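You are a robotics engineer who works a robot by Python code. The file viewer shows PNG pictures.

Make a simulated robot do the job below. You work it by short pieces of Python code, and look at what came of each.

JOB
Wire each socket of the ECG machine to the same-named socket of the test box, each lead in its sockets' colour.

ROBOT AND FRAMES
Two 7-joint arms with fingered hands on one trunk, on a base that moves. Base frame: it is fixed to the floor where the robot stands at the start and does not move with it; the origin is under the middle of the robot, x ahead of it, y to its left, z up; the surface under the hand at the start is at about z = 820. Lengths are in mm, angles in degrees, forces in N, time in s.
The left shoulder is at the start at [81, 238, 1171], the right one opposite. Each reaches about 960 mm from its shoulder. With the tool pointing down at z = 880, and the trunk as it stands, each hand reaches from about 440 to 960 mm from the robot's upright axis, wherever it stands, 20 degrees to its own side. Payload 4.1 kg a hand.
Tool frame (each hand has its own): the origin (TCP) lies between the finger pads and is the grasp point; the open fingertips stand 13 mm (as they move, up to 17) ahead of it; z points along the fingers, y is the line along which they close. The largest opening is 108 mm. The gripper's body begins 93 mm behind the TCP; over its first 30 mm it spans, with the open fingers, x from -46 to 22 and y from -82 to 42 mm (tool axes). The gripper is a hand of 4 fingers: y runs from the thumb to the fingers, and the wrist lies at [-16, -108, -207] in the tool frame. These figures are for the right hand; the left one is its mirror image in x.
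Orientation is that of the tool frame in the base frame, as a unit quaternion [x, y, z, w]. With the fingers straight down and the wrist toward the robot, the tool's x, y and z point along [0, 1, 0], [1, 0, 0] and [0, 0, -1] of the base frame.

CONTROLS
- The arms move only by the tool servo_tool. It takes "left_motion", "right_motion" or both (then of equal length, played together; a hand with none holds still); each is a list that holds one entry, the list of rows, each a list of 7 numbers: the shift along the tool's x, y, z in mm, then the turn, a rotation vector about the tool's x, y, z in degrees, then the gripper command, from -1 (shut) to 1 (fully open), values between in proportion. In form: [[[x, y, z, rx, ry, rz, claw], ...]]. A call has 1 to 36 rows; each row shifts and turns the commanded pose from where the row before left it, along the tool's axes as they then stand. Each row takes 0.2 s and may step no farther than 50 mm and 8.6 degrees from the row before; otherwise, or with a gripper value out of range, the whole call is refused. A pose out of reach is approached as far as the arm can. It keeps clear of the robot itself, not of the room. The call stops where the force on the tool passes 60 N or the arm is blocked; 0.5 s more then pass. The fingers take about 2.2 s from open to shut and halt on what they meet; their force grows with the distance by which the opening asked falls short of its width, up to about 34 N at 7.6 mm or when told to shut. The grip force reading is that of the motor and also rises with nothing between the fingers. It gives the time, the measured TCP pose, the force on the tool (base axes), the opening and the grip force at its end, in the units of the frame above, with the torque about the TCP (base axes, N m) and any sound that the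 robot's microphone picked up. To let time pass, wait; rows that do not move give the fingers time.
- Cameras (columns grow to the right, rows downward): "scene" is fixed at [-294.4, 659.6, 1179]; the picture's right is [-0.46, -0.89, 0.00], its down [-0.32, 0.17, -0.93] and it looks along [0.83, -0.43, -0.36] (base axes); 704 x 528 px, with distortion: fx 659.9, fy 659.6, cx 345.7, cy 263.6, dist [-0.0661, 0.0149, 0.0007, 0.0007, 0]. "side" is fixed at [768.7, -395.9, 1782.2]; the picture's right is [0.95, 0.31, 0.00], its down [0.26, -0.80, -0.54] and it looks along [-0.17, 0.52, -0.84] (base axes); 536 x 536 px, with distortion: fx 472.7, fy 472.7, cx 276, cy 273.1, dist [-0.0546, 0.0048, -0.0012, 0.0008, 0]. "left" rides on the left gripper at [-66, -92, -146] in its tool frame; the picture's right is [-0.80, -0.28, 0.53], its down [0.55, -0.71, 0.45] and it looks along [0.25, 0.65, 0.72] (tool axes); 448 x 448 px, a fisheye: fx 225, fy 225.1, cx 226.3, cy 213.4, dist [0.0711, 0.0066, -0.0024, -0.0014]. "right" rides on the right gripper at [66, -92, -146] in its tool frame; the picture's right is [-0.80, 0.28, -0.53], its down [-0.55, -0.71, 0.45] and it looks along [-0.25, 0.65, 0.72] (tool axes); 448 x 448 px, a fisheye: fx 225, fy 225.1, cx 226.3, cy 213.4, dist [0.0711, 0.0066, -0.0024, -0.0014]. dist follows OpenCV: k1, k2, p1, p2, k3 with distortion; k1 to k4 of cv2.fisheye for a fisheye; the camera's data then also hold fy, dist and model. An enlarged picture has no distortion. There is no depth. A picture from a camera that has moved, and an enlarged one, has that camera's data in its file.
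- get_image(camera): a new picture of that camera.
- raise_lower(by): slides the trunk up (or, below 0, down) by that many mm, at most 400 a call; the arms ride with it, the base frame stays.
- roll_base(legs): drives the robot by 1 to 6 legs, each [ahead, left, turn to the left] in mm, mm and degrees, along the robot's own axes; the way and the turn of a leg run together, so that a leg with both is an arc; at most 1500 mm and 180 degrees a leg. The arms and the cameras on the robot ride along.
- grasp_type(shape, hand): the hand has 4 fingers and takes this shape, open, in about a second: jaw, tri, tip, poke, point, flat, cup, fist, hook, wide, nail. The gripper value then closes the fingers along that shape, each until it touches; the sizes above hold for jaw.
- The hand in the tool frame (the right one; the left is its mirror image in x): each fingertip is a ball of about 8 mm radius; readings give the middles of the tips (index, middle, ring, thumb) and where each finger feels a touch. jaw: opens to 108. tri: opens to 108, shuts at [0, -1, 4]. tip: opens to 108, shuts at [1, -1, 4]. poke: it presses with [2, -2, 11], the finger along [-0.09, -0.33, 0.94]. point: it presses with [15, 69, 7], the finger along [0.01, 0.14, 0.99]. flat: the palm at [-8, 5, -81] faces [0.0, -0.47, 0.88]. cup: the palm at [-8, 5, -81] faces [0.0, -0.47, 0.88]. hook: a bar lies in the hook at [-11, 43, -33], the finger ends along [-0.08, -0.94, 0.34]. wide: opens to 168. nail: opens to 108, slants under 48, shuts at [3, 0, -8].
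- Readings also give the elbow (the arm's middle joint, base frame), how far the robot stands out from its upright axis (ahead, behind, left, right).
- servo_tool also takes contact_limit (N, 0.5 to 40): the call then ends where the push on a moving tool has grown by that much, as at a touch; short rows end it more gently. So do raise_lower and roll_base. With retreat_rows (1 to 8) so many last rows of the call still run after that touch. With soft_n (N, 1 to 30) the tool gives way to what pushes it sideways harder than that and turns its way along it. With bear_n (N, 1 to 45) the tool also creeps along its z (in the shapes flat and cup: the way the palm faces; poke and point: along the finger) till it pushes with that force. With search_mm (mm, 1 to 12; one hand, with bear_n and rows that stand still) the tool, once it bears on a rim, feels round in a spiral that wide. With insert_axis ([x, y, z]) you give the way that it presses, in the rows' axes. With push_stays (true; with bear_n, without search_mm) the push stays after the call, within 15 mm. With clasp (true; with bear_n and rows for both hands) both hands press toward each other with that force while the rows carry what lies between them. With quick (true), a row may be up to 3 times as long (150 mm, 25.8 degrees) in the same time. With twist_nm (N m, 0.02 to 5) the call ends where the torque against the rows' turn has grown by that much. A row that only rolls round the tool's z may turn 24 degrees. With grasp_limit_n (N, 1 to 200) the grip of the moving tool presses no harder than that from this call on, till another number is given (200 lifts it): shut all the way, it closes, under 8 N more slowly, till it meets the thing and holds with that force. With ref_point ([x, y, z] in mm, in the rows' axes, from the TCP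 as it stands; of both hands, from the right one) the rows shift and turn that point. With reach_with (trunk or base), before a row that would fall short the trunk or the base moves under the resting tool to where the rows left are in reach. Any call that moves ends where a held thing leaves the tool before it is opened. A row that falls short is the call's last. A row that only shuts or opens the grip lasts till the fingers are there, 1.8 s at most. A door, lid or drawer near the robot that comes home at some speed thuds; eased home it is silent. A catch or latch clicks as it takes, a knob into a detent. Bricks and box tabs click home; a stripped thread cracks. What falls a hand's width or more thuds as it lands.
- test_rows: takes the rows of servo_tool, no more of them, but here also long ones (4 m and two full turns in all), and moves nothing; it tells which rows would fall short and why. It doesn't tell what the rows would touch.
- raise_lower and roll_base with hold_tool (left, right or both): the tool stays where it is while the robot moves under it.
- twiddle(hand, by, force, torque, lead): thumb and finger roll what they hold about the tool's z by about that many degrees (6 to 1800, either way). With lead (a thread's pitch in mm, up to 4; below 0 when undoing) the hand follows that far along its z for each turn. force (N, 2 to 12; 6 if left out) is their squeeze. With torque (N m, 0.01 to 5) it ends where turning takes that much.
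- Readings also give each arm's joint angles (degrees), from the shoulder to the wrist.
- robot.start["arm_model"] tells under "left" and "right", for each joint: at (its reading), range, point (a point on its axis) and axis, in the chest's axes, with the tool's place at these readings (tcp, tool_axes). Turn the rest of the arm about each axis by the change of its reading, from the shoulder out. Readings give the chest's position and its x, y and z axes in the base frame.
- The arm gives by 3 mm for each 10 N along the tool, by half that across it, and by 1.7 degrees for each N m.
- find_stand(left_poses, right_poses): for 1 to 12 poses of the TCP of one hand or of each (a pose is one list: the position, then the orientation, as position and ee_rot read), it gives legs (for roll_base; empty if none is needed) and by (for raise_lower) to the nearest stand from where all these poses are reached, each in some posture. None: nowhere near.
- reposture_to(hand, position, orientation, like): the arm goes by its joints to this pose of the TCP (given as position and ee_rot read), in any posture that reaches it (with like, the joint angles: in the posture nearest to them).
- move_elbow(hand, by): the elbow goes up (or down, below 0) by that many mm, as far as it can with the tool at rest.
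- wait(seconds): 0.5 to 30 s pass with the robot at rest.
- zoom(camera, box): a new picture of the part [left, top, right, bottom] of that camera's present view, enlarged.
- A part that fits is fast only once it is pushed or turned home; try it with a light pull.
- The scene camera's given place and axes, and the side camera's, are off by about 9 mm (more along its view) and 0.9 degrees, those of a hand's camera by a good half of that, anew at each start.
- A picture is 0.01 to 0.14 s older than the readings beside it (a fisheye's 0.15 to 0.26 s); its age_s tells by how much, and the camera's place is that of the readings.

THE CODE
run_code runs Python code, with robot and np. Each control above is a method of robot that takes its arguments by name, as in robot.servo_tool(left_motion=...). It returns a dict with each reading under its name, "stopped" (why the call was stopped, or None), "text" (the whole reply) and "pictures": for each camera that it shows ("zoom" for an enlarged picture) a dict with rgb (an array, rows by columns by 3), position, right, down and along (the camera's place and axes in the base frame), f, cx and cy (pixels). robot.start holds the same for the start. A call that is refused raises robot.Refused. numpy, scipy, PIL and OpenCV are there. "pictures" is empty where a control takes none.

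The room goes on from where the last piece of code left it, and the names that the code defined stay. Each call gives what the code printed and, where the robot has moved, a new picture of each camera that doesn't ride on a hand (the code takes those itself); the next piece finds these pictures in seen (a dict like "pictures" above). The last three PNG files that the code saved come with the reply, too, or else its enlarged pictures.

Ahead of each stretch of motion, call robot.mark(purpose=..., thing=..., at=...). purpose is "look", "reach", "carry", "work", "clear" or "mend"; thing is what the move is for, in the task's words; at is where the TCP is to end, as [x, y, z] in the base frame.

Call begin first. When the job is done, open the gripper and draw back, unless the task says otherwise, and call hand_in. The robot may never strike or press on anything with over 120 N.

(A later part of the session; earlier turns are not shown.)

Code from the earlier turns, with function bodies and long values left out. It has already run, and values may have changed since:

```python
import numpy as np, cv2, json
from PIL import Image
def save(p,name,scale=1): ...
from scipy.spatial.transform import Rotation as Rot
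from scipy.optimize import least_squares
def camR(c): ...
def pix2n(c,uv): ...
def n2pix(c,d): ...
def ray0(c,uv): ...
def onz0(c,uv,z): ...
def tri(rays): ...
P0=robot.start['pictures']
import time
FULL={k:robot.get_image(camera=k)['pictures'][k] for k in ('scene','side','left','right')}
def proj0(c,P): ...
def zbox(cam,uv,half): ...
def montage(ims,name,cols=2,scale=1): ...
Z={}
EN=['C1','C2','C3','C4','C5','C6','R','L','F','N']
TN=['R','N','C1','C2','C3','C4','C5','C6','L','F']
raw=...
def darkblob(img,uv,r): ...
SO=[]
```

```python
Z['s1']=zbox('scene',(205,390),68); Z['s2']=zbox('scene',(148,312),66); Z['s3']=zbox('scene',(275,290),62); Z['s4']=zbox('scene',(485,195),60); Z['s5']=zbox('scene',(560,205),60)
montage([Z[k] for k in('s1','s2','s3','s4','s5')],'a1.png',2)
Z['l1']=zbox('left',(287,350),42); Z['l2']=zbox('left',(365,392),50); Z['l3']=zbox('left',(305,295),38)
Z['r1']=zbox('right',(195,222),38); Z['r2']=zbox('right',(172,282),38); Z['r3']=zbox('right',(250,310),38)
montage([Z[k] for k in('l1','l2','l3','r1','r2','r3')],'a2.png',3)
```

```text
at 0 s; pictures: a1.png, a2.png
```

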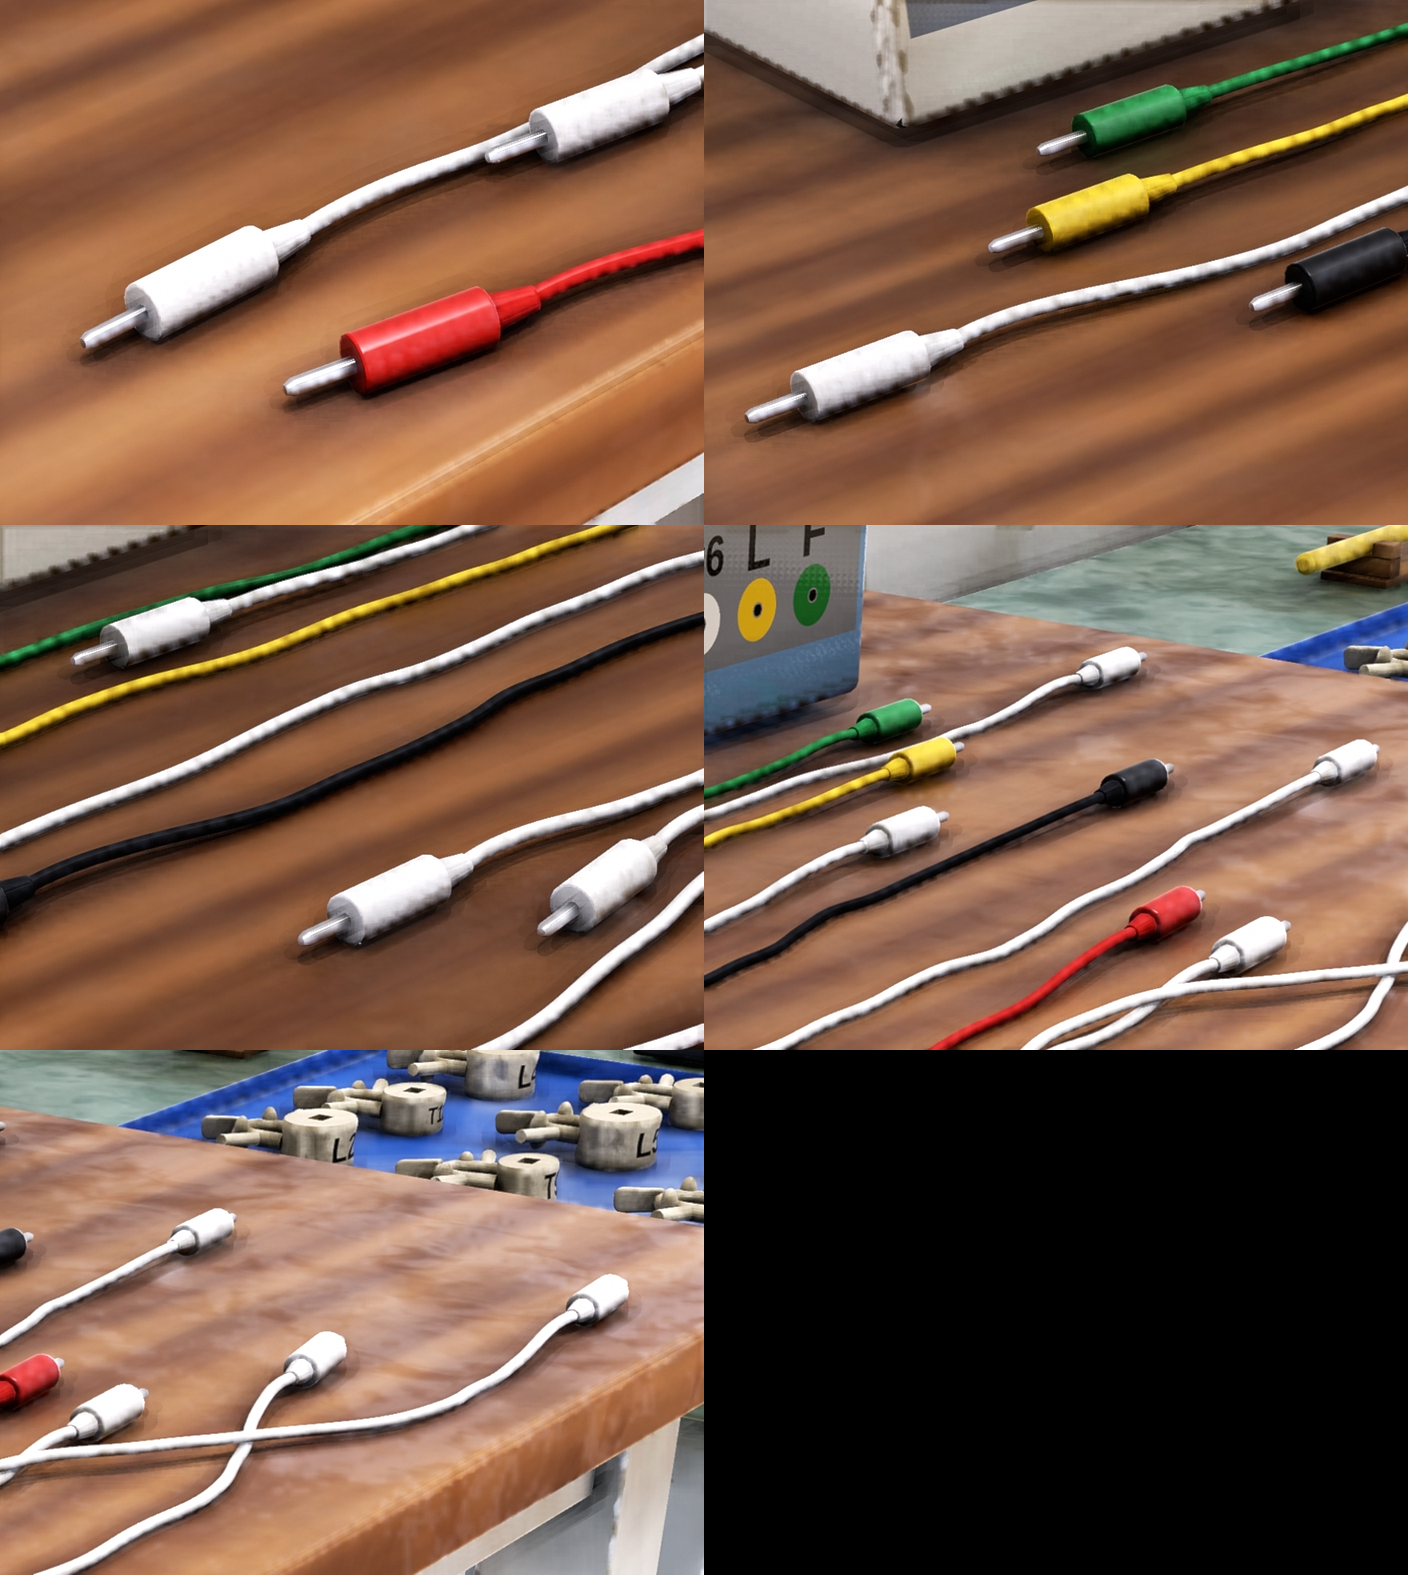

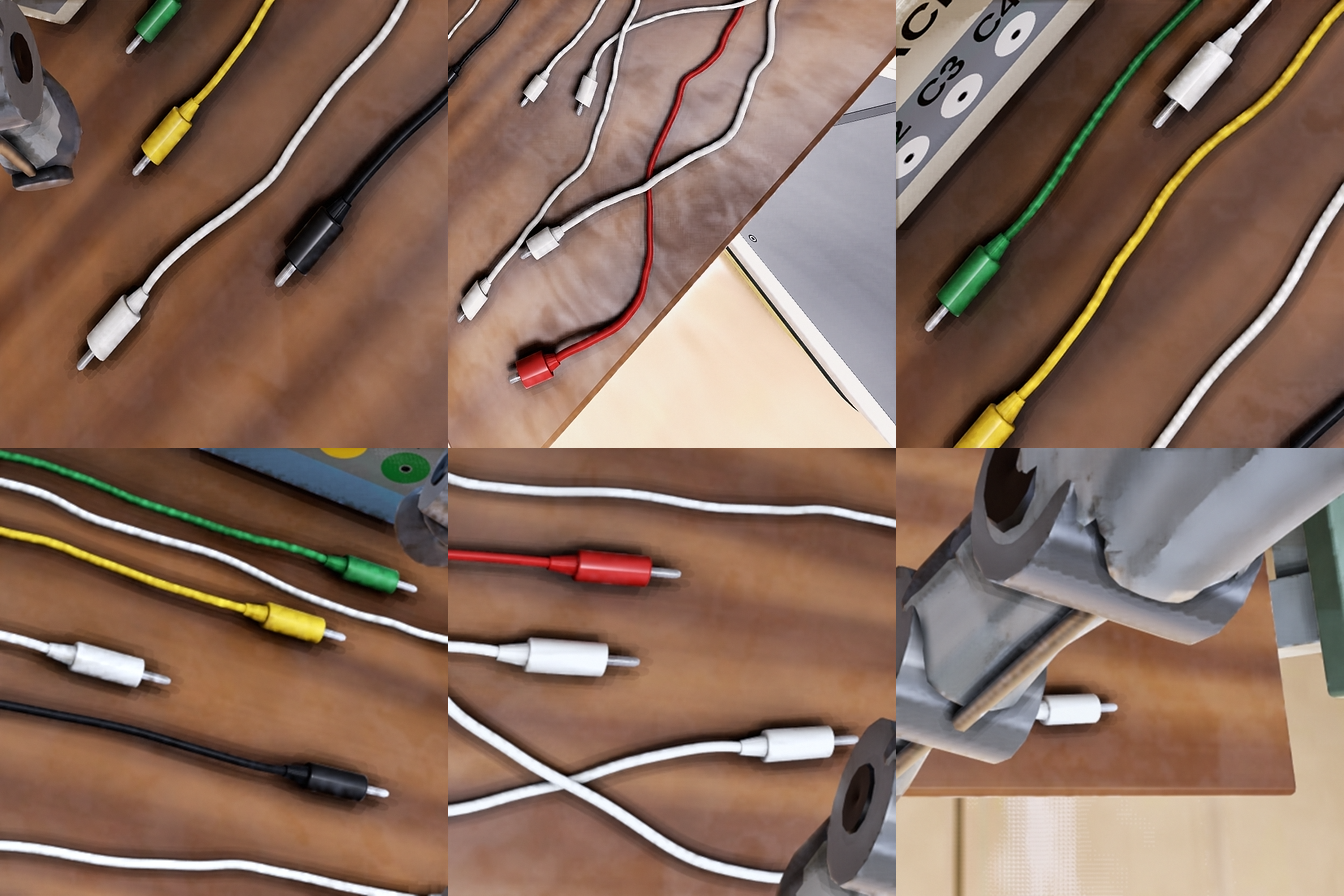

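```python
PO={'d1':{'Rl':((173,72),(149,146)),'Al':((258,46),(261,119)),'Bl':((247,181),(230,263)),'Cl':((314,410),(341,494)),'Dl':((392,345),(400,429))},
'd2':{'Nl':((144,198),(151,279)),'El':((211,40),(218,115)),'Ll':((298,156),(307,236)),'Fl':((395,212),(404,293)),'Gl':((385,421),(395,513)),'Dl':((5,319),(12,404))},
'd3':{'Br':((164,208),(159,66)),'Rr':((267,236),(256,92)),'Cr':((100,494),(84,338))},
'd4':{'Ar':((46,463),(45,283)),'Dr':((493,411),(482,234)),'Cr':((192,31),None)},
'd5':{'Er':((177,182),(167,36)),'Nr':((119,516),(107,350)),'Lr':((334,427),(318,267)),'Fr':(None,(452,382))},
'd6':{'Nr':((120,152),None),'Lr':((331,65),None),'Fr':((465,185),(446,22)),'Gr':(None,(437,450))},
's1':{'Al':((84,343),(308,229)),'Rl':((286,389),(539,295)),'Bl':((488,157),(700,77))},
's2':{'Fl':((335,150),(506,93)),'Ll':((287,247),(471,182)),'El':((43,416),(258,338)),'Nl':((547,305),None)},
's3':{'Gl':((73,134),(231,81)),'Dl':((300,415),(470,335)),'Cl':((540,406),(664,314)),'Nl':(None,(35,358))},
's4':{'Gr':((442,131),(378,154)),'Fr':((226,182),(152,208)),'Lr':((259,221),(185,248)),'Er':((244,290),(163,319)),'Nr':((469,241),(397,272)),'Dr':((675,222),(613,251)),'Rr':((501,368),(427,405)),'Br':((586,398),(511,438))},
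's5':{'Dr':((236,167),(171,196)),'Cr':(None,(290,325)),'Ar':(None,(573,264)),'Br':((148,341),(76,382))},
'l1':{'Fl':((128,52),None),'Ll':((134,174),(196,101)),'El':((79,369),(145,290)),'Nl':((278,285),(346,201))},
'l2':{'Dl':((73,106),(98,71)),'Cl':((130,114),(145,69)),'Bl':((74,258),(117,227)),'Al':((11,322),(41,278)),'Rl':((61,380),(110,357))},
'l3':{'Fl':((30,330),(110,235)),'Gl':((259,126),(341,30)),'Ll':(None,(124,395))},
'r1':{'Fr':((416,141),(326,112)),'Lr':((345,190),(246,161)),'Er':((170,233),(49,202)),'Nr':((388,346),(285,323))},
'r2':{'Rr':((232,126),(101,114)),'Br':((191,214),(51,203)),'Cr':(None,(293,299))},
'r3':{'Ar':((221,260),None)}}
CAMS=['scene','side','left','right']
for k in Z:
    Z[k]['cam']={'s':'scene','d':'side','l':'left','r':'right'}[k[0]]
# observations: (camera name, view id, position, R, unit dir in camera frame, feature, sigma rad)
OBS=[]
def addobs(c,uv,feat,spx=1.0,view=None):
    d=pix2n(c,uv)[0]; d2=pix2n(c,np.array(uv)+[0.7,0.7])[0]
    s=max(np.linalg.norm(d-d2)*spx,1e-4)
    OBS.append(dict(cam=c['cam'],view=view or c.get('view',c['cam']+'0'),pos=np.array(c['position'],float),R=camR(c),d=d,feat=feat,s=s))
for k,b,n,q in SO: addobs(Z[k],q,('S',b,n),0.7)
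for k,d in PO.items():
    for n,(t,e) in d.items():
        if t: addobs(Z[k],t,('P',n,'t'),1.5)
        if e: addobs(Z[k],e,('P',n,'e'),1.5)
PN=[a+b for a in 'RABCDNELGF' for b in 'lr']
CAL={c:np.zeros(6) for c in CAMS}
def campose(c,cam=None,cal=None):
    k=(cal or CAL)[cam or c['cam']]; R=camR(c) if 'right' in c else c['R']; p=np.array(c['position'] if 'position' in c else c['pos'],float)
    return p+k[:3]@R, Rot.from_rotvec(np.radians(k[3:])).as_matrix()@R
def ray(c,uv):
    p,R=campose(c); return p,pix2n(c,uv)@R
def onz(c,uv,z):
    o,d=ray(c,uv); return o+d*((z-o[2])/d[:,2])[:,None]
def proj(c,P):
    p,R=campose(c); return n2pix(c,(np.asarray(P,float).reshape(-1,3)-p)@R.T)
def hv(h): return np.array([np.cos(np.radians(h)),np.sin(np.radians(h)),0.])
G={'zt':np.array([820.]),'PL':np.array([64.]),'E':np.array([640,385,876,21,34.]),'T':np.array([794,-15,878,18,33.])}
for c in CAMS: G[c]=np.zeros(6)
for n in PN:
    o=[x for x in OBS if x['feat'][:2]==('P',n) and x['cam']=='side'][0]; d=o['d']@o['R']; p=o['pos']+d*(827-o['pos'][2])/d[2]
    G[n]=np.array([p[0],p[1],111. if n[1]=='l' else -69.])
def featpos(g,f):
    if f[0]=='S':
        b=g[f[1]]; i=(EN if f[1]=='E' else TN).index(f[2]); return b[:3]+hv(b[3]-90)*(i-4.5)*b[4]
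    if f[0]=='P':
        p=g[f[1]]; return np.array([p[0],p[1],g['zt'][0]+6.7])-(hv(p[2])*g['PL'][0] if f[2]=='e' else 0)
    if f[0]=='X': return np.array(f[1])
    if f[0]=='F': return g[f[1]]
EXTRA=[]
def bundle(verbose=True):
    views=sorted({o['view'] for o in OBS if o['cam'] in('left','right')})
    for v in views: G.setdefault('v'+v,np.zeros(6))
    keys=list(G); sz=[len(G[k]) for k in keys]; off=np.r_[0,np.cumsum(sz)]
    def unpack(x): return {k:x[off[i]:off[i+1]] for i,k in enumerate(keys)}
    def res(x,detail=False):
        g=unpack(x); r=[]; cache={}
        for o in OBS:
            key=(o['cam'],o['view'])
            if key not in cache:
                k=g[o['cam']]+(g['v'+o['view']] if o['cam'] in('left','right') else 0)
                cache[key]=(k[:3],Rot.from_rotvec(np.radians(k[3:])).as_matrix())
            t,dR=cache[key]
            q=dR@(o['R']@(featpos(g,o['feat'])-o['pos'])-t); q/=np.linalg.norm(q)
            r.append((q-o['d'])/o['s'])
        if detail: return np.array(r)
        r=list(np.ravel(r))
        for c in CAMS: r+=list(g[c]/(np.array([4,4,7,.52,.52,.52])*(1 if c in('scene','side') else .6)))
        for v in views: r+=list(g['v'+v]/np.array([.3,.3,.3,.06,.06,.06]))
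        r.append((g['zt'][0]-820)/4)
        for f in EXTRA: r+=list(np.ravel(f(g)))
        return np.array(r)
    s=least_squares(res,np.concatenate([G[k] for k in keys]),loss='soft_l1',f_scale=2,x_scale='jac')
    G.update(unpack(s.x)); CAL.update({c:G[c] for c in CAMS})
    sd=unpack(np.sqrt(np.diag(np.linalg.pinv(s.jac.T@s.jac))))
    r=np.linalg.norm(res(s.x,True),axis=1)
    if verbose:
        print('rms',np.sqrt((r**2).mean()),[(OBS[i]['view'],OBS[i]['feat'],round(r[i],1)) for i in np.argsort(-r)[:5]])
        for k in ['zt','PL','E','T']+CAMS: print(k,np.round(G[k],2).tolist(),'+-',np.round(sd[k],2).tolist())
bundle()
for n in PN: print(n,G[n])
```

```text
rms 0.8943575364867876 [('left0', ('P', 'Bl', 'e'), np.float64(3.8)), ('scene0', ('P', 'Cl', 'e'), np.float64(2.6)), ('right0', ('S', 'E', 'N'), np.float64(2.3)), ('side0', ('P', 'Bl', 'e'), np.float64(2.1)), ('scene0', ('P', 'Er', 'e'), np.float64(2.0))]
zt [821.59] +- [2.49]
PL [51.85] +- [0.26]
E [640.73, 389.12, 871.85, 20.69, 33.8] +- [2.53, 2.12, 2.39, 0.17, 0.15]
T [802.01, -18.31, 871.9, 19.05, 33.88] +- [2.9, 2.36, 2.4, 0.17, 0.15]
scene [-2.51, -1.49, -2.82, 0.11, 0.17, -0.18] +- [3.05, 2.31, 4.16, 0.04, 0.15, 0.07]
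side [2.05, -2.88, 7.54, -0.07, -0.08, -0.4] +- [3.1, 2.54, 4.21, 0.08, 0.13, 0.16]
left [-0.75, -0.6, 9.03, 0.29, -0.13, 0.42] +- [1.97, 1.83, 2.5, 0.15, 0.17, 0.13]
right [1.61, 5.24, -2.24, 0.39, -0.26, 0.73] +- [1.97, 2.53, 2.41, 0.19, 0.12, 0.15]
Rl [232.1 554.2  99.3]
Rr [ 598.2 -137.6  -65.6]
Al [264.7 583.9 112.9]
Ar [ 580.4 -368.7  -66.2]
Bl [295.  494.8 102.6]
Br [ 560.6 -139.4  -66.3]
Cl [377.6 369.6 123.6]
Cr [ 575.4 -235.   -62. ]
Dl [397.2 417.5 113.2]
Dr [ 709.1 -312.8  -67.3]
Nl [433.  508.9 111.3]
Nr [ 723.1 -230.   -68.3]
El [429.9 620.8 110.8]
Er [ 710.5 -121.8  -68.7]
Ll [494.1 556.9 111.1]
Lr [ 782.3 -183.   -68.6]
Gl [579.1 410.6 110.3]
Gr [ 860.9 -331.8  -68.8]
Fl [548.1 534.9 110.8]
Fr [ 833.6 -206.2  -69.2]
at 0 s; pictures: none, as the robot has not moved
```

```python
zt=G['zt'][0]
a=onz(Z['d4'],[(46,463),(46,415),(45,316),(45,283),(26,365),(65,365)],zt+6.5); print(np.linalg.norm(a[:4]-a[0],axis=1),np.linalg.norm(a[4]-a[5]))
a=onz(Z['d5'],[(334,427),(330,383),(321,294),(318,267),(307,341),(344,337),(303,200),(317,200),(327,405),(338,404)],zt+6.5); print(np.linalg.norm(a[:4]-a[0],axis=1),np.linalg.norm(a[4]-a[5]),np.linalg.norm(a[6]-a[7]),np.linalg.norm(a[8]-a[9]))
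for k in FULL: FULL[k]['cam']=k
H0=21.0
V=hv(H0);U=hv(H0+90)
def uvz(p): p=np.asarray(p,float); return np.stack([p@U,p@V,p[...,2]-zt],-1)
def xyz(u,v,z): return u*U+v*V+np.array([0,0,zt+z])
print('table',uvz(onz(FULL['side'],[[189,128],[164,535],[410,121]],zt)),uvz(onz(FULL['scene'],[[132,487],[641,197]],zt)), uvz(onz(Z['r3'],[(398,345)],zt)))
print('ECG top corners',uvz(tri([ray(FULL['scene'],(105,198)),ray(FULL['side'],(317,132))])[0]),uvz(tri([ray(FULL['scene'],(309,152)),ray(FULL['side'],(334,250))])[0]))
print('T top corners',uvz(tri([ray(FULL['scene'],(332,155.5)),ray(FULL['side'],(343.5,279))])[0]),uvz(tri([ray(FULL['scene'],(452.5,129)),ray(FULL['side'],(365,466))])[0]))
print('back corners',uvz(onz(FULL['side'],[(411,129),(447,244)],zt+125)),uvz(onz(FULL['side'],[(458,277),(506,460)],zt+110)),uvz(onz(FULL['side'],[(501,466),(505,513),(443,258)],zt+30)))
for b,N in(('E',EN),('T',TN)):
    print(b,[(n,uvz(featpos(G,('S',b,n))).round(0).tolist()) for n in N])
for n in PN: print(n,uvz(featpos(G,('P',n,'t'))),round(G[n][2]-H0,1))
```

```text
[ 0.  13.4 41.9 51.6] 12.397221760168451
[ 0.  13.8 42.5 51.5] 12.456741416116351 4.7937685472997575 3.6491240784370986
table [[ 519.1  381.2    0. ]
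 [-569.9  377.3    0. ]
 [ 509.5 1057.6    0. ]] [[ 523.1  376.2    0. ]
 [-643.8  373.3    0. ]] [[-667.4  374.8    0. ]]
ECG top corners [321.3 740.5 132.8] [-53.3 737.5 132.7]
T top corners [-119.3  749.2  115.8] [-491.3  737.4  115.1]
back corners [[327.5 990.4 125. ]
 [-49.  987.3 125. ]] [[-125.9  995.9  110. ]
 [-500.1  981.5  110. ]] [[-496.9 1006.8   30. ]
 [-577.   990.    30. ]
 [ -22.  1013.7   30. ]]
E [('C1', [286.0, 738.0, 50.0]), ('C2', [252.0, 738.0, 50.0]), ('C3', [218.0, 738.0, 50.0]), ('C4', [184.0, 738.0, 50.0]), ('C5', [151.0, 738.0, 50.0]), ('C6', [117.0, 738.0, 50.0]), ('R', [83.0, 737.0, 50.0]), ('L', [49.0, 737.0, 50.0]), ('F', [15.0, 737.0, 50.0]), ('N', [-18.0, 737.0, 50.0])]
T [('R', [-152.0, 747.0, 50.0]), ('N', [-186.0, 746.0, 50.0]), ('C1', [-220.0, 745.0, 50.0]), ('C2', [-254.0, 744.0, 50.0]), ('C3', [-288.0, 743.0, 50.0]), ('C4', [-321.0, 742.0, 50.0]), ('C5', [-355.0, 740.0, 50.0]), ('C6', [-389.0, 739.0, 50.0]), ('L', [-423.0, 738.0, 50.0]), ('F', [-457.0, 737.0, 50.0])]
Rl [434.2 415.3   6.7] 78.3
Rr [-342.8  509.1    6.7] -86.6
Al [450.2 456.4   6.7] 91.9
Ar [-552.2  409.7    6.7] -87.2
Bl [356.3 452.7   6.7] 81.6
Br [-331.   473.4    6.7] -87.3
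Cl [209.7 484.9   6.7] 102.6
Cr [-425.6  453.     6.7] -83.0
Dl [247.4 520.4   6.7] 92.2
Dr [-546.1  549.9    6.7] -88.3
Nl [319.9 586.7   6.7] 90.3
Nr [-473.9  592.7    6.7] -89.3
El [425.5 623.8   6.7] 89.8
Er [-368.4  619.7    6.7] -89.7
Ll [342.8 660.9   6.7] 90.1
Lr [-451.2  664.8    6.7] -89.6
Gl [175.8 687.7   6.7] 89.3
Gr [-618.3  684.9    6.7] -89.8
Fl [302.9 703.4   6.7] 89.8
Fr [-491.2  704.4    6.7] -90.2
at 0 s; pictures: none, as the robot has not moved
```

```python
AM=robot.start['arm_model']
def fk(h,q,full=False):
    m=AM[h]; R=np.eye(3); t=np.zeros(3); ax=[];pt=[]
    for i in range(7):
        a=np.array(m['axis'][i]);a/=np.linalg.norm(a);p=np.array(m['point'][i])
        ax.append(R@a);pt.append(R@p+t)
        Ri=cv2.Rodrigues(a*np.radians(q[i]-m['at'][i]))[0]
        t=t+R@(p-Ri@p); R=R@Ri
    P=R@np.array(m['tcp'])+t; Rt=R@np.array(m['tool_axes']).T
    return (P,Rt,np.array(ax),np.array(pt)) if full else (P,Rt)
def ik(h,P,R,q0,it=60,null=0.3):
    q=np.array(q0,float); rg=np.array(AM[h]['range']); mid=rg.mean(1); hw=(rg[:,1]-rg[:,0])/2
    for k in range(it):
        p,r,ax,pt=fk(h,q,True)
        e=np.r_[(P-p)/300,cv2.Rodrigues(R@r.T)[0].ravel()]
        J=np.r_[np.cross(ax,p-pt).T/300,ax.T]
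        Ji=J.T@np.linalg.inv(J@J.T+1e-4*np.eye(6))
        dq=Ji@e
        if k<it-6:
            g=-((q-mid)/hw)**5; dq+=null*(np.eye(7)-Ji@J)@g
        dq*=min(1,0.3/max(np.abs(dq).max(),1e-9))
        q=np.clip(q+np.degrees(dq),rg[:,0],rg[:,1])
    return q,np.linalg.norm(e),np.min(np.minimum(q-rg[:,0],rg[:,1]-q))
ZU=np.array([0,0,1.])
def toolR(h,head,a,roll=0,pitch=0):
    # pin heading 'head' (base deg), lean a, roll about pin (+ = thumb side raised), pitch of pin (+ up)
    p=hv(head); s=-1 if h=='right' else 1; a=np.radians(a)
    x=s*(p*np.cos(a)+ZU*np.sin(a)); z=p*np.sin(a)-ZU*np.cos(a); y=np.cross(z,x)
    R=np.c_[x,y,z]
    R=Rot.from_rotvec(p*np.radians(roll)*s).as_matrix()@R
    return Rot.from_rotvec(np.cross(p,ZU)*np.radians(pitch)).as_matrix()@R
def chest(u0,v0,hd,z=1168):
    c=xyz(u0,v0,0);c[2]=z; return c,np.c_[hv(hd),hv(hd+90),ZU]
print(toolR('right',21,40,20).round(2).tolist(),toolR('left',21,40,20).round(2).tolist())
for a_ in(30,45):
  c,Rc=chest(-75,0,21,1168)
  for h,pl,so in(('right',['Rr','Ar','Gr'],[('T','R'),('T','F')]),('left',['Rl','Cl','Gl'],[('E','C1'),('E','N')])):
    q=AM[h]['at']
    for n in pl:
        P=featpos(G,('P',n,'t'))-hv(G[n][2])*28
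        q,e,m=ik(h,Rc.T@(P-c),Rc.T@toolR(h,G[n][2],a_),q); print(a_,h,n,q.round(0),round(e,3),round(m),uvz(c+Rc@fk(h,q,True)[3][3]).round(0))
    for b,n in so:
        P=featpos(G,('S',b,n))-V*14
        q,e,m=ik(h,Rc.T@(P-c),Rc.T@toolR(h,21,a_),q); print(a_,h,n,q.round(0),round(e,3),round(m),uvz(c+Rc@fk(h,q,True)[3][3]).round(0))
def zat(cam,P,half):
    c=robot.get_image(camera=cam)['pictures'][cam]; c['cam']=cam
    z=zbox(cam,proj(c,P)[0],half); z['cam']=cam; return z
montage([zat('scene',xyz(0,450,3),60),zat('scene',xyz(-180,450,3),60),zat('side',xyz(-30,460,3),45),zat('right',xyz(-30,460,3),38),zat('right',xyz(-200,460,3),38),zat('left',xyz(0,460,3),38)],'a1.png',3)
```

```text
[[-0.64, -0.34, 0.69], [-0.48, 0.88, -0.01], [-0.6, -0.34, -0.72]] [[0.79, 0.34, 0.51], [0.07, -0.88, 0.47], [0.6, -0.34, -0.72]]
30 right Rr [  93.   48. -113.  123. -138.   85.  -86.] 0.0 21 [-468.  432.  427.]
30 right Ar [  39.   93.  -66.  139. -157.   74. -116.] 0.0 5 [-688.  165.  379.]
30 right Gr [  79.   71. -103.   81. -132.   45. -133.] 0.0 32 [-603.  334.  398.]
30 right R [ 108.   33. -135.   77. -144.  -16. -138.] 0.0 12 [-356.  449.  492.]
30 right F [  99.   58. -139.   67. -158.  -41. -144.] 0.0 6 [-523.  391.  466.]
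30 left Rl [-19.  83. -24. 138.   1. -62.  51.] 0.0 6 [541.  30. 289.]
30 left Cl [  9.  -9. -16. 119. -47. -99.   0.] 0.0 14 [ 93. 151. -21.]
30 left Gl [ 32.   3. -18.  90. -24. -91.   9.] 0.0 24 [154. 298.  36.]
30 left C1 [ 38.  53. -22.  86.  89. -66. -80.] 0.0 49 [437. 296. 195.]
30 left N [ 52.  37. -49.  97.  61. -55. -40.] 0.0 47 [323. 387. 186.]
45 right Rr [ 100.   32. -124.  117. -129.   90.  -81.] 0.0 23 [-361.  462.  440.]
45 right Ar [  70.   81. -105.  140. -164.   95. -107.] 0.009 0 [-648.  269.  384.]
45 right Gr [  83.   64. -110.   84. -144.   59. -125.] 0.0 20 [-571.  367.  399.]
45 right R [  95.   45. -112.   88. -152.    6. -157.] 0.0 12 [-448.  439.  436.]
45 right F [  92.   68. -124.   77. -158.  -28. -163.] 0.0 6 [-581.  349.  443.]
45 left Rl [-14.  72. -32. 137. -14. -77.  40.] 0.0 7 [522.  32. 216.]
45 left Cl [  8.  -9. -20. 110. -60. -96.  -2.] 0.0 14 [ 88. 146. -21.]
45 left Gl [ 32.   0. -20.  82. -39. -88.   6.] 0.0 23 [132. 293.  34.]
45 left C1 [ 28.  54. -18.  95.  84. -53. -87.] 0.0 49 [449. 253. 165.]
45 left N [ 42.  33. -44. 103.  41. -51. -44.] 0.0 41 [317. 347. 124.]
at 0 s; pictures: none, as the robot has not moved
```

View /workdir/runs/start0/a1.png

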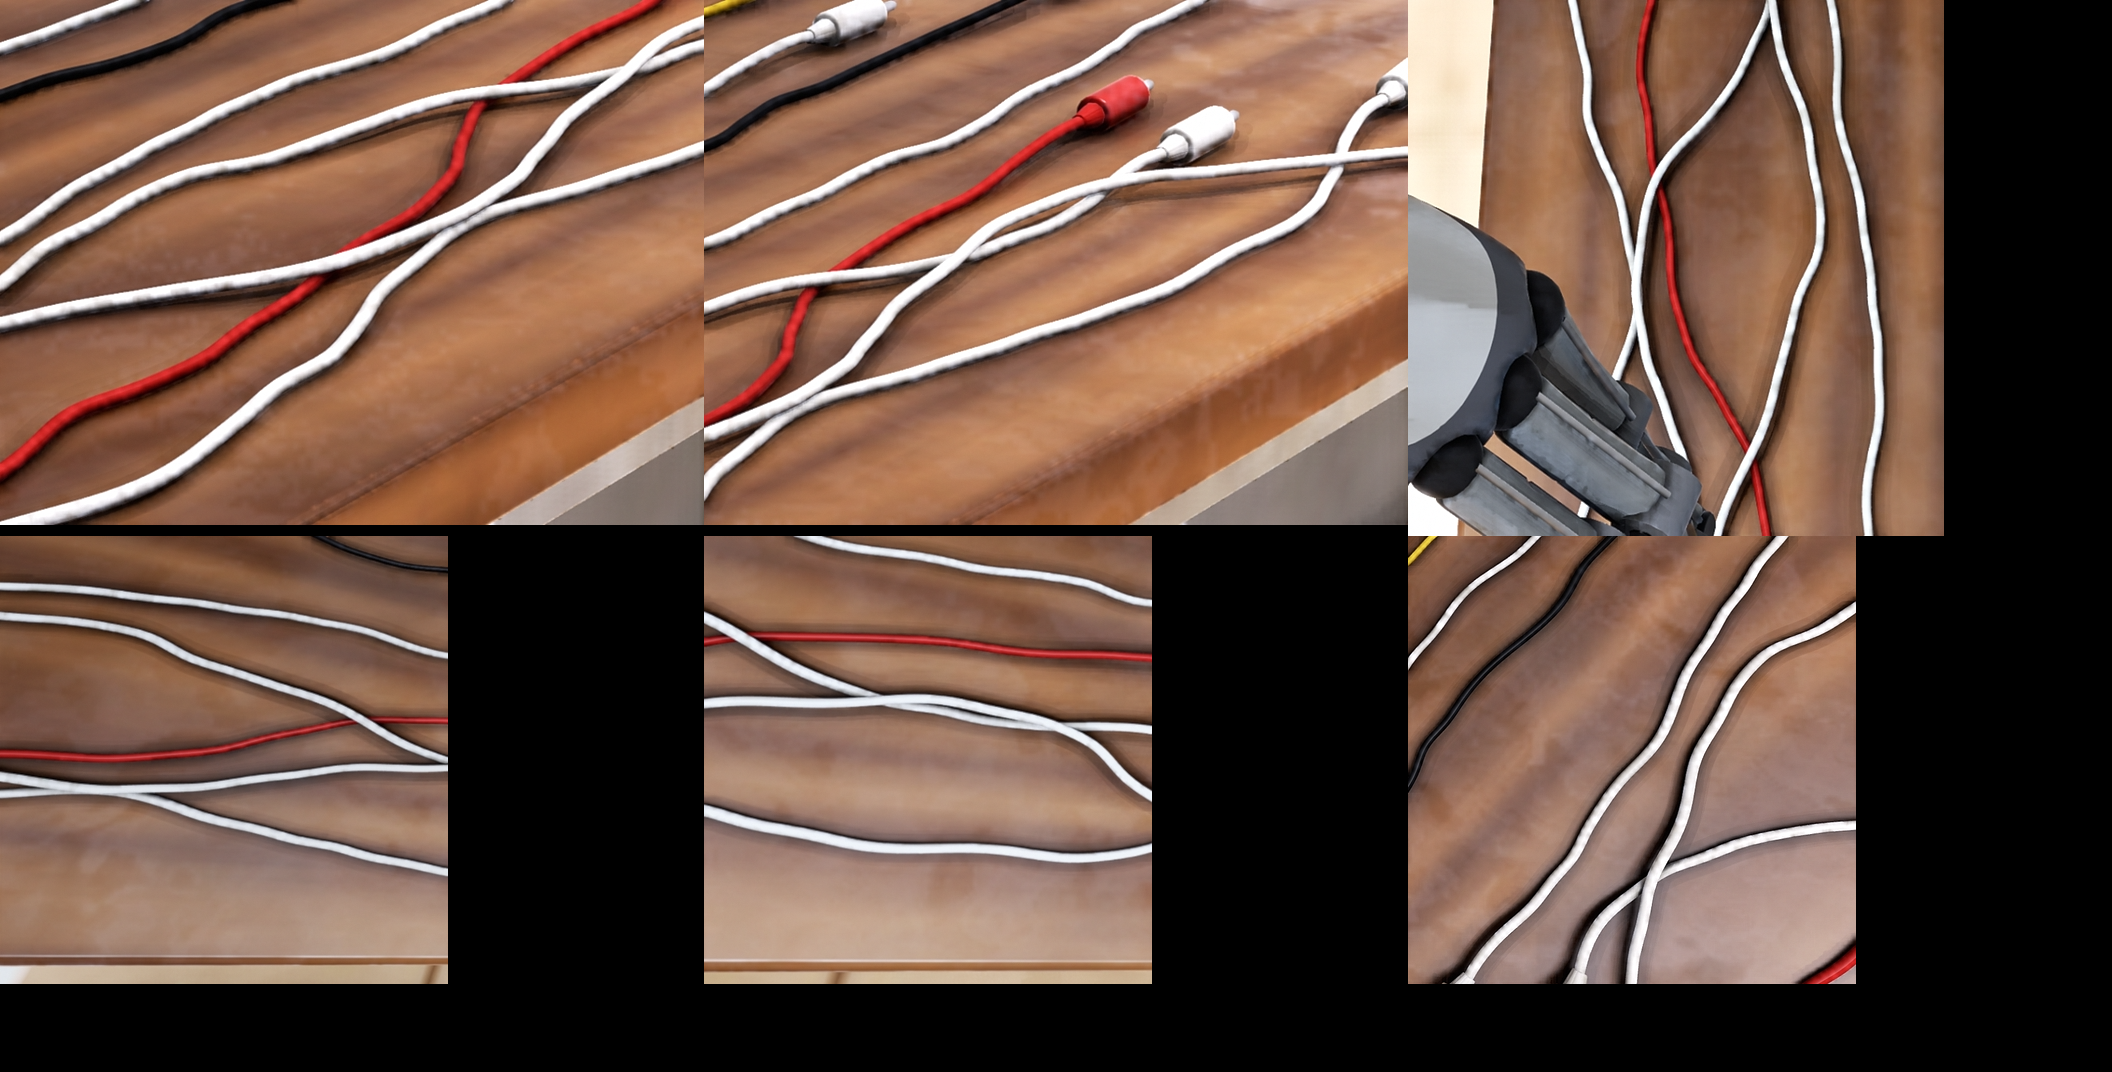

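```python
# rename right plugs so that letters pair up
ren={'Br':'Ar','Cr':'Br','Ar':'Cr'}
old={k:G[k].copy() for k in ren}
for k,v in ren.items(): G[v]=old[k]
for o in OBS:
    if o['feat'][0]=='P' and o['feat'][1] in ren: o['feat']=('P',ren[o['feat'][1]],o['feat'][2])
def poses(h,a_):
    s=h[0]; out=[]
    for n in 'RCGFAE': out.append((n+s,featpos(G,('P',n+s,'t'))-hv(G[n+s][2])*28,toolR(h,G[n+s][2],a_)))
    b='E' if s=='l' else 'T'
    for n in (('C1','N') if b=='E' else ('R','F')): out.append((b+n,featpos(G,('S',b,n))-V*14,toolR(h,21,a_)))
    return out
t0=time.time()
for v0,z0 in((0,1168),(-60,1168),(-60,1260),(0,1260),(0,1340),(-60,1340),(60,1340)):
    c,Rc=chest(-85,v0,21,z0); line=''
    for h in('left','right'):
        for n,P,R in poses(h,35):
            q,e,m=ik(h,Rc.T@(P-c),Rc.T@R,[30,50,-20,100,50,-70,0],it=40)
            line+=f" {n}:{m:.0f}{'!' if e>0.003 else ''}"
    print(v0,z0,line)
print(time.time()-t0)
```

```text
0 1168  Rl:6 Cl:15 Gl:17 Fl:27 Al:13 El:34 EC1:54 EN:44 Rr:18 Cr:3 Gr:40 Fr:29 Ar:17 Er:13 TR:46 TF:55
-60 1168  Rl:13 Cl:16 Gl:25 Fl:34 Al:21 El:38 EC1:51 EN:56 Rr:15 Cr:10 Gr:45 Fr:35 Ar:17 Er:17 TR:55 TF:51
-60 1260  Rl:25 Cl:22 Gl:36 Fl:45 Al:33 El:48 EC1:54 EN:52 Rr:25 Cr:23 Gr:55 Fr:46 Ar:25 Er:29 TR:51 TF:55
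0 1260  Rl:19 Cl:23 Gl:29 Fl:38 Al:25 El:44 EC1:59 EN:51 Rr:26 Cr:16 Gr:50 Fr:39 Ar:27 Er:26 TR:54 TF:59
0 1340  Rl:32 Cl:29 Gl:39 Fl:48 Al:38 El:54 EC1:61 EN:52 Rr:34 Cr:29 Gr:57 Fr:49 Ar:33 Er:36 TR:51 TF:61
-60 1340  Rl:37 Cl:28 Gl:37 Fl:45 Al:46 El:56 EC1:45 EN:48 Rr:34 Cr:35 Gr:49 Fr:46 Ar:33 Er:40 TR:46 TF:46
60 1340  Rl:28 Cl:28 Gl:35 Fl:44 Al:32 El:51 EC1:58 EN:49 Rr:34 Cr:25 Gr:56 Fr:45 Ar:33 Er:34 TR:51 TF:58
4.025587558746338
at 0 s; pictures: none, as the robot has not moved
```

```python
ST={}
def upd(r,show=False):
    ST.update({k:v for k,v in r.items() if k not in('pictures','text')})
    if show: print(r['text'])
    elif r.get('stopped'): print('STOPPED:',r['stopped'])
    return r
upd(robot.start)
def pose(h): return np.array(ST[h+'_position'],float),Rot.from_quat(ST[h+'_ee_rot']).as_matrix()
robot.mark(purpose='reach',thing='the leads on the table',at=xyz(356,515,335).round().tolist())
r=upd(robot.roll_base(legs=[[-4,-87,21]]),True)
r=upd(robot.raise_lower(by=150,hold_tool='both'))
r=upd(robot.grasp_type(shape='tip',hand='left'))
r=upd(robot.grasp_type(shape='tip',hand='right'),True)
def img(cam):
    c=robot.get_image(camera=cam)['pictures'][cam]; c['cam']=cam; c['view']=cam+str(ST['time']); return c
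cl,cr=img('left'),img('right')
montage([cl,cr],'a1.png',2,1.6)
```

```text
time: 1.7
left_position: [353.7, 518.5, 1155.7]
left_ee_rot: [0.568, 0.823, -0.002, 0.001]
left_ft_force: [0.1, -0.4, -0.1]
left_torque: [0.0, 0.0, 0.02]
left_finger_gap: 107.8
left_grasp_force: 0.0
left_shape: jaw
left_fingertips: [[-9.7, 62.0, 4.5], [9.4, 61.7, 3.9], [27.6, 62.0, -0.8], [7.2, -60.9, 1.5]]
left_joint angles: [29.7, 90.1, 1.7, 125.0, 83.4, -86.3, 43.5]
left_elbow: [-53.1, 545.5, 1199.4]
right_position: [529.5, -4.2, 1125.3]
right_ee_rot: [0.567, 0.824, -0.002, 0.002]
right_ft_force: [0.5, 0.2, 0.2]
right_torque: [0.02, -0.03, 0.01]
right_finger_gap: 107.7
right_grasp_force: 0.1
right_shape: jaw
right_fingertips: [[8.7, 60.5, 3.4], [-9.6, 61.7, 3.8], [-28.4, 62.4, -0.1], [-6.8, -61.2, 2.1]]
right_joint angles: [87.0, 57.3, -48.3, 120.1, -106.2, 101.9, -104.0]
right_elbow: [546.5, -365.0, 1261.1]
trunk travel left (down, up): [-675.0, 265.0]
robot x, y, heading: [12.6, -83.6, 20.7]
stands out: [617.0, 289.0, 688.0, 524.0]
chest position: [14.8, -81.9, 1167.7]
chest axes: [[0.9344, 0.3561, -0.0036], [-0.3561, 0.9344, -0.0018], [0.0028, 0.003, 1.0]]
time: 6.4
left_position: [355.0, 517.9, 1156.4]
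left_ee_rot: [0.568, 0.823, -0.001, 0.0]
left_ft_force: [-0.1, -0.9, -0.7]
left_torque: [0.0, 0.01, 0.0]
left_finger_gap: 103.6
left_grasp_force: 0.1
left_shape: tip
left_fingertips: [[-0.8, 60.1, 4.1], [9.6, -3.9, -51.1], [26.5, -8.8, -59.8], [7.2, -60.9, 1.5]]
left_joint angles: [10.0, 80.5, -0.2, 131.1, 63.4, -76.3, 44.9]
left_elbow: [-80.7, 539.1, 1263.8]
right_position: [528.6, -6.7, 1125.0]
right_ee_rot: [0.568, 0.823, -0.002, 0.002]
right_ft_force: [-0.7, -0.6, -0.3]
right_torque: [0.02, 0.0, 0.04]
right_finger_gap: 104.0
right_grasp_force: 0.1
right_shape: tip
right_fingertips: [[0.6, 59.3, 3.8], [-10.0, -3.8, -45.4], [-27.3, -7.8, -56.8], [-6.8, -61.2, 2.1]]
right_joint angles: [72.9, 54.5, -57.1, 127.3, -123.8, 95.1, -97.8]
right_elbow: [549.4, -374.6, 1320.9]
trunk travel left (down, up): [-825.0, 115.0]
robot x, y, heading: [12.5, -83.5, 20.6]
stands out: [604.0, 289.0, 694.0, 530.0]
chest position: [13.8, -82.7, 1319.0]
chest axes: [[0.9347, 0.3553, -0.0033], [-0.3553, 0.9347, -0.0011], [0.0027, 0.0022, 1.0]]
at 6 s; pictures: scene, side, a1.png
```

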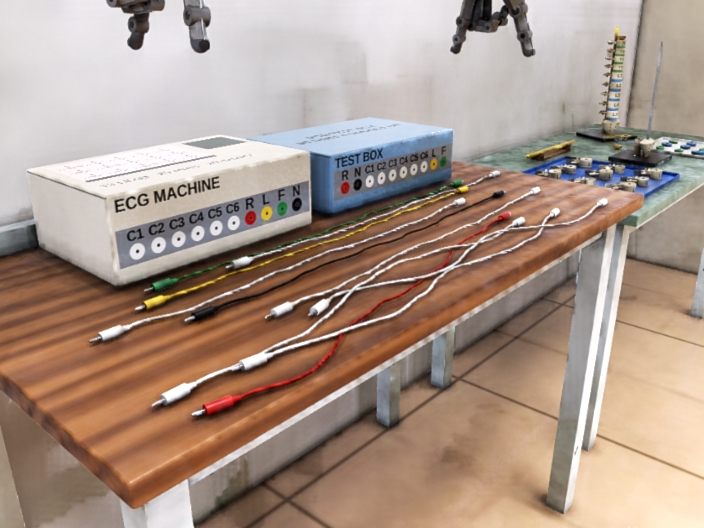

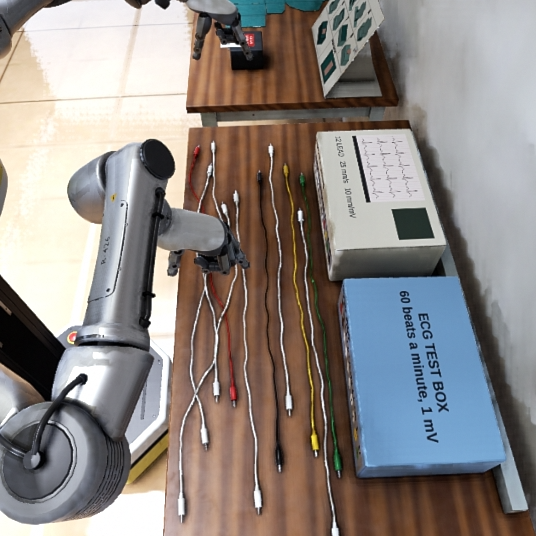

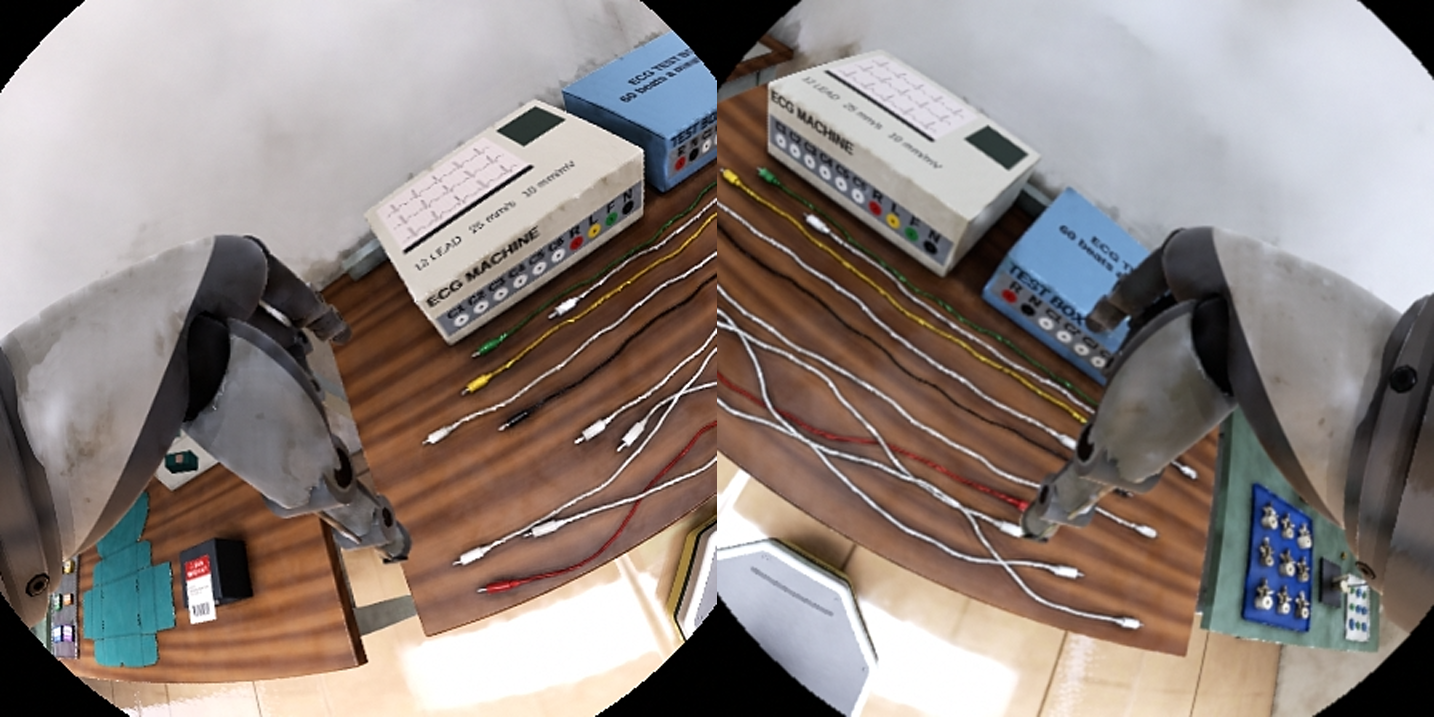

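```python
def zat(cam,P,half=None,base=None):
    c=base or img(cam); half=half or {'scene':58,'side':44}.get(cam,37)
    z=zbox(cam,proj(c,P)[0],half); z['cam']=cam; z['view']=c['view']; return z
def sock(b,n): return featpos(G,('S',b,n))
def findsock(z,b,n):
    P=sock(b,n); uv=proj(z,P)[0]; H,W=z['rgb'].shape[:2]
    du=hv(G[b][3]+90); g=np.arange(-16,16.01,0.25); A,B=np.meshgrid(g,g)
    m=proj(z,P+A[...,None]*du+B[...,None]*ZU).astype(np.float32).reshape(len(g),len(g),2)
    if not(10<uv[0]<W-10 and 10<uv[1]<H-10): return None
    im=cv2.remap(z['rgb'].max(2),m[...,0],m[...,1],cv2.INTER_LINEAR).astype(np.float32)
    t=np.arange(-7,7.01,0.25); r=np.hypot(*np.meshgrid(t,t)); T=cv2.GaussianBlur((r>2.3).astype(np.float32),(0,0),2)
    s=cv2.matchTemplate(im,T,cv2.TM_CCOEFF_NORMED); _,mx,_,(i,j)=cv2.minMaxLoc(s)
    if mx<0.85 or min(i,j)<1 or max(i,j)>=s.shape[0]-1: return None
    di=0.5*(s[j,i-1]-s[j,i+1])/(s[j,i-1]-2*s[j,i]+s[j,i+1]); dj=0.5*(s[j-1,i]-s[j+1,i])/(s[j-1,i]-2*s[j,i]+s[j+1,i])
    a,bb=-9+(i+di)*.25,-9+(j+dj)*.25
    return proj(z,P+a*du+bb*ZU)[0],np.array([a,bb]),mx
USED=set()
def socksview(cam,add=True,boxes='ET'):
    c=img(cam); out=[]
    for b in boxes:
        for grp in ((['C1','C2'],['C3','C4'],['C5','C6','L'])):
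            grp=[n for n in grp if (b,n) not in USED]
            if not grp: continue
            P=np.mean([sock(b,n) for n in grp],0); uv=proj(c,P)[0]
            if cam in('left','right') and (np.hypot(*(uv-224))>215): continue
            z=zat(cam,P,base=c)
            for n in grp:
                f=findsock(z,b,n)
                if f is not None:
                    out.append((b,n,f[1].round(1).tolist()))
                    if add: addobs(z,f[0],('S',b,n),1.0)
    print(cam,out)
socksview('left');socksview('right')
def plugpts(n): return np.array([featpos(G,('P',n,'t')),featpos(G,('P',n,'e'))])
def mark(z,P,col=(0,255,255),r=5,im=None):
    im=z['rgb'].copy() if im is None else im
    for u,v in proj(z,P):
        if abs(u)<5e3 and abs(v)<5e3: cv2.circle(im,(int(round(u*8)),int(round(v*8))),r*8,col,1,cv2.LINE_AA,3)
    return im
zz=[zat('left',xyz(350,640,6)),zat('left',xyz(400,440,6)),zat('left',xyz(215,505,6)),zat('right',xyz(-560,500,6)),zat('right',xyz(-470,430,6)),zat('right',xyz(230,680,6))]
AP=np.concatenate([plugpts(n) for n in PN])
montage([mark(z,AP) for z in zz],'a1.png',3)
```

```text
left [('E', 'C1', [1.7999999523162842, -1.399999976158142]), ('E', 'C2', [1.7000000476837158, -1.399999976158142]), ('E', 'C3', [1.7000000476837158, -1.399999976158142]), ('E', 'C4', [1.600000023841858, -1.2000000476837158]), ('E', 'C5', [1.5, -0.8999999761581421]), ('E', 'C6', [1.5, -0.8999999761581421]), ('E', 'L', [1.399999976158142, -0.8999999761581421])]
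right [('E', 'C3', [2.9000000953674316, -0.8999999761581421]), ('E', 'C4', [2.5999999046325684, -0.800000011920929]), ('E', 'C5', [2.4000000953674316, -0.699999988079071]), ('E', 'C6', [2.299999952316284, -0.6000000238418579]), ('E', 'L', [1.899999976158142, -0.4000000059604645]), ('T', 'C1', [1.2999999523162842, 0.0]), ('T', 'C2', [1.2999999523162842, 0.10000000149011612]), ('T', 'C3', [1.0, 0.0]), ('T', 'C4', [1.0, 0.20000000298023224])]
at 6 s; pictures: a1.png
```

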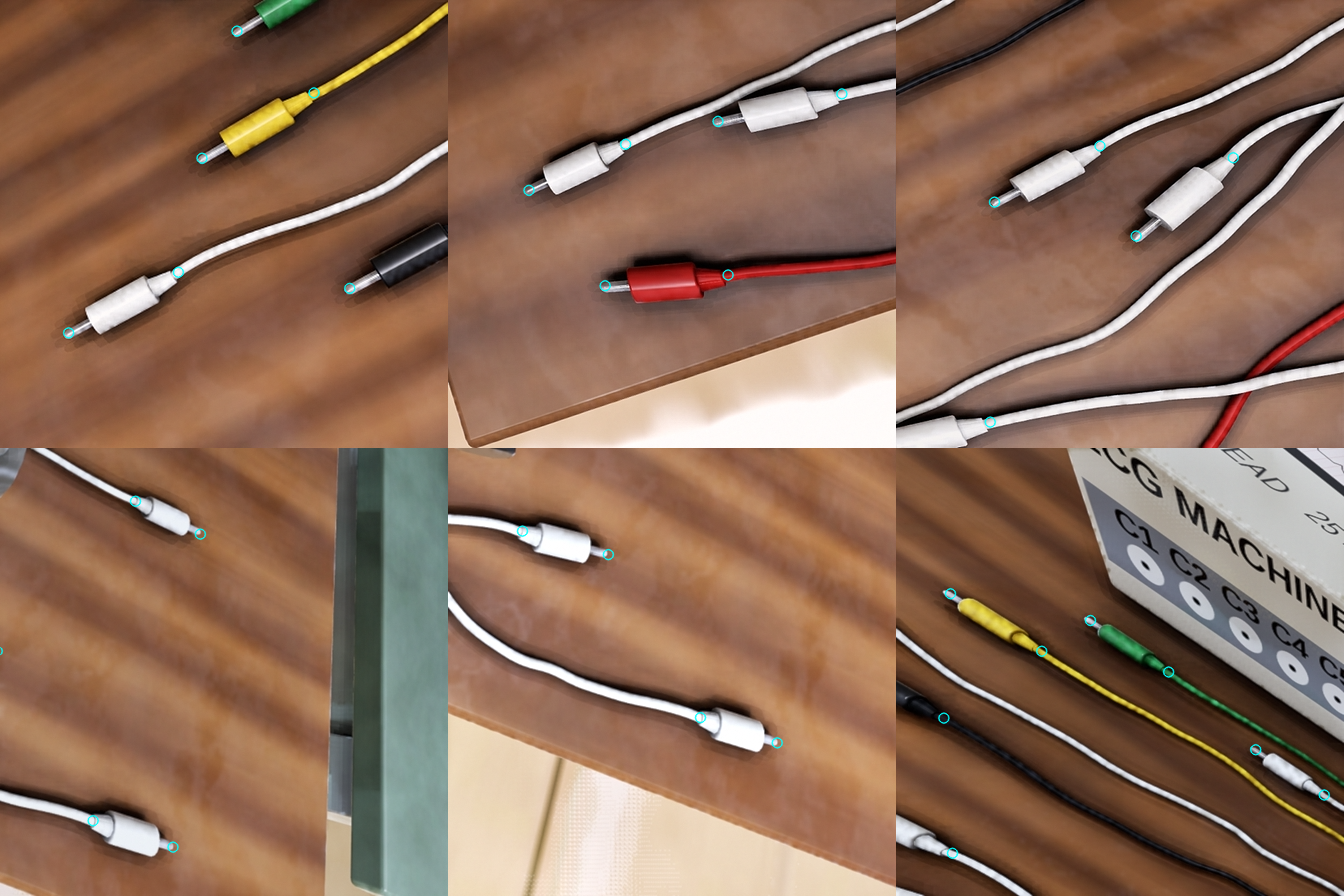

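```python
pk=[{'Fl':((235,33),None),'Ll':((199,161),(312,97)),'El':((67,336),(175,275)),'Nl':((347,291),None)},
{'Al':((79,193),(174,147)),'Bl':((269,125),(390,97)),'Rl':((155,289),(277,278))},
{'Dl':((96,206),(203,149)),'Cl':((238,241),(336,161))},
{'Dr':((198,85),(135,53)),'Br':((171,399),(93,372))},{'Cr':((326,294),(252,270))},{'Ll':((49,143),None),'Fl':((190,170),None),'Gl':((356,300),None)}]
for z,d in zip(zz,pk):
    for n,(t,e) in d.items():
        if t: addobs(z,t,('P',n,'t'),1.5)
        if e: addobs(z,e,('P',n,'e'),1.5)
bundle()
def tips(h):
    p,R=pose(h); return p+np.array(ST[h+'_fingertips'])@R.T
za=zat('scene',pose('left')[0]+[0,0,20],70); zb=zat('scene',pose('right')[0]+[0,0,20],58); zc=zat('side',pose('left')[0]+[0,0,20],48); zd=zat('side',pose('right')[0]+[0,0,20],55)
montage([mark(za,tips('left')),mark(zb,tips('right')),mark(zc,tips('left')),mark(zd,tips('right'))],'a1.png',2)
```

```text
rms 18.734470288676345 [('right6.4', ('P', 'Br', 'e'), np.float64(199.8)), ('right6.4', ('P', 'Br', 't'), np.float64(194.5)), ('left0', ('P', 'Bl', 'e'), np.float64(3.9)), ('scene0', ('P', 'Cl', 'e'), np.float64(2.9)), ('right6.4', ('P', 'Cr', 't'), np.float64(2.9))]
zt [820.93] +- [2.39]
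PL [52.0] +- [0.23]
E [640.15, 388.25, 871.35, 20.71, 33.95] +- [2.02, 1.92, 2.29, 0.16, 0.13]
T [802.09, -20.78, 871.39, 19.05, 34.01] +- [2.37, 1.89, 2.3, 0.16, 0.14]
scene [-0.46, -0.86, -6.95, 0.12, 0.18, -0.17] +- [2.56, 2.17, 3.34, 0.04, 0.14, 0.07]
side [0.64, -1.57, 2.88, -0.06, -0.08, -0.4] +- [2.68, 2.25, 3.66, 0.08, 0.12, 0.15]
left [0.21, -0.7, 6.7, 0.25, -0.09, 0.42] +- [1.86, 1.52, 1.95, 0.12, 0.14, 0.12]
right [3.19, 8.65, -2.69, 0.27, -0.31, 0.65] +- [1.61, 1.76, 1.77, 0.14, 0.11, 0.13]
at 6 s; pictures: a1.png
```

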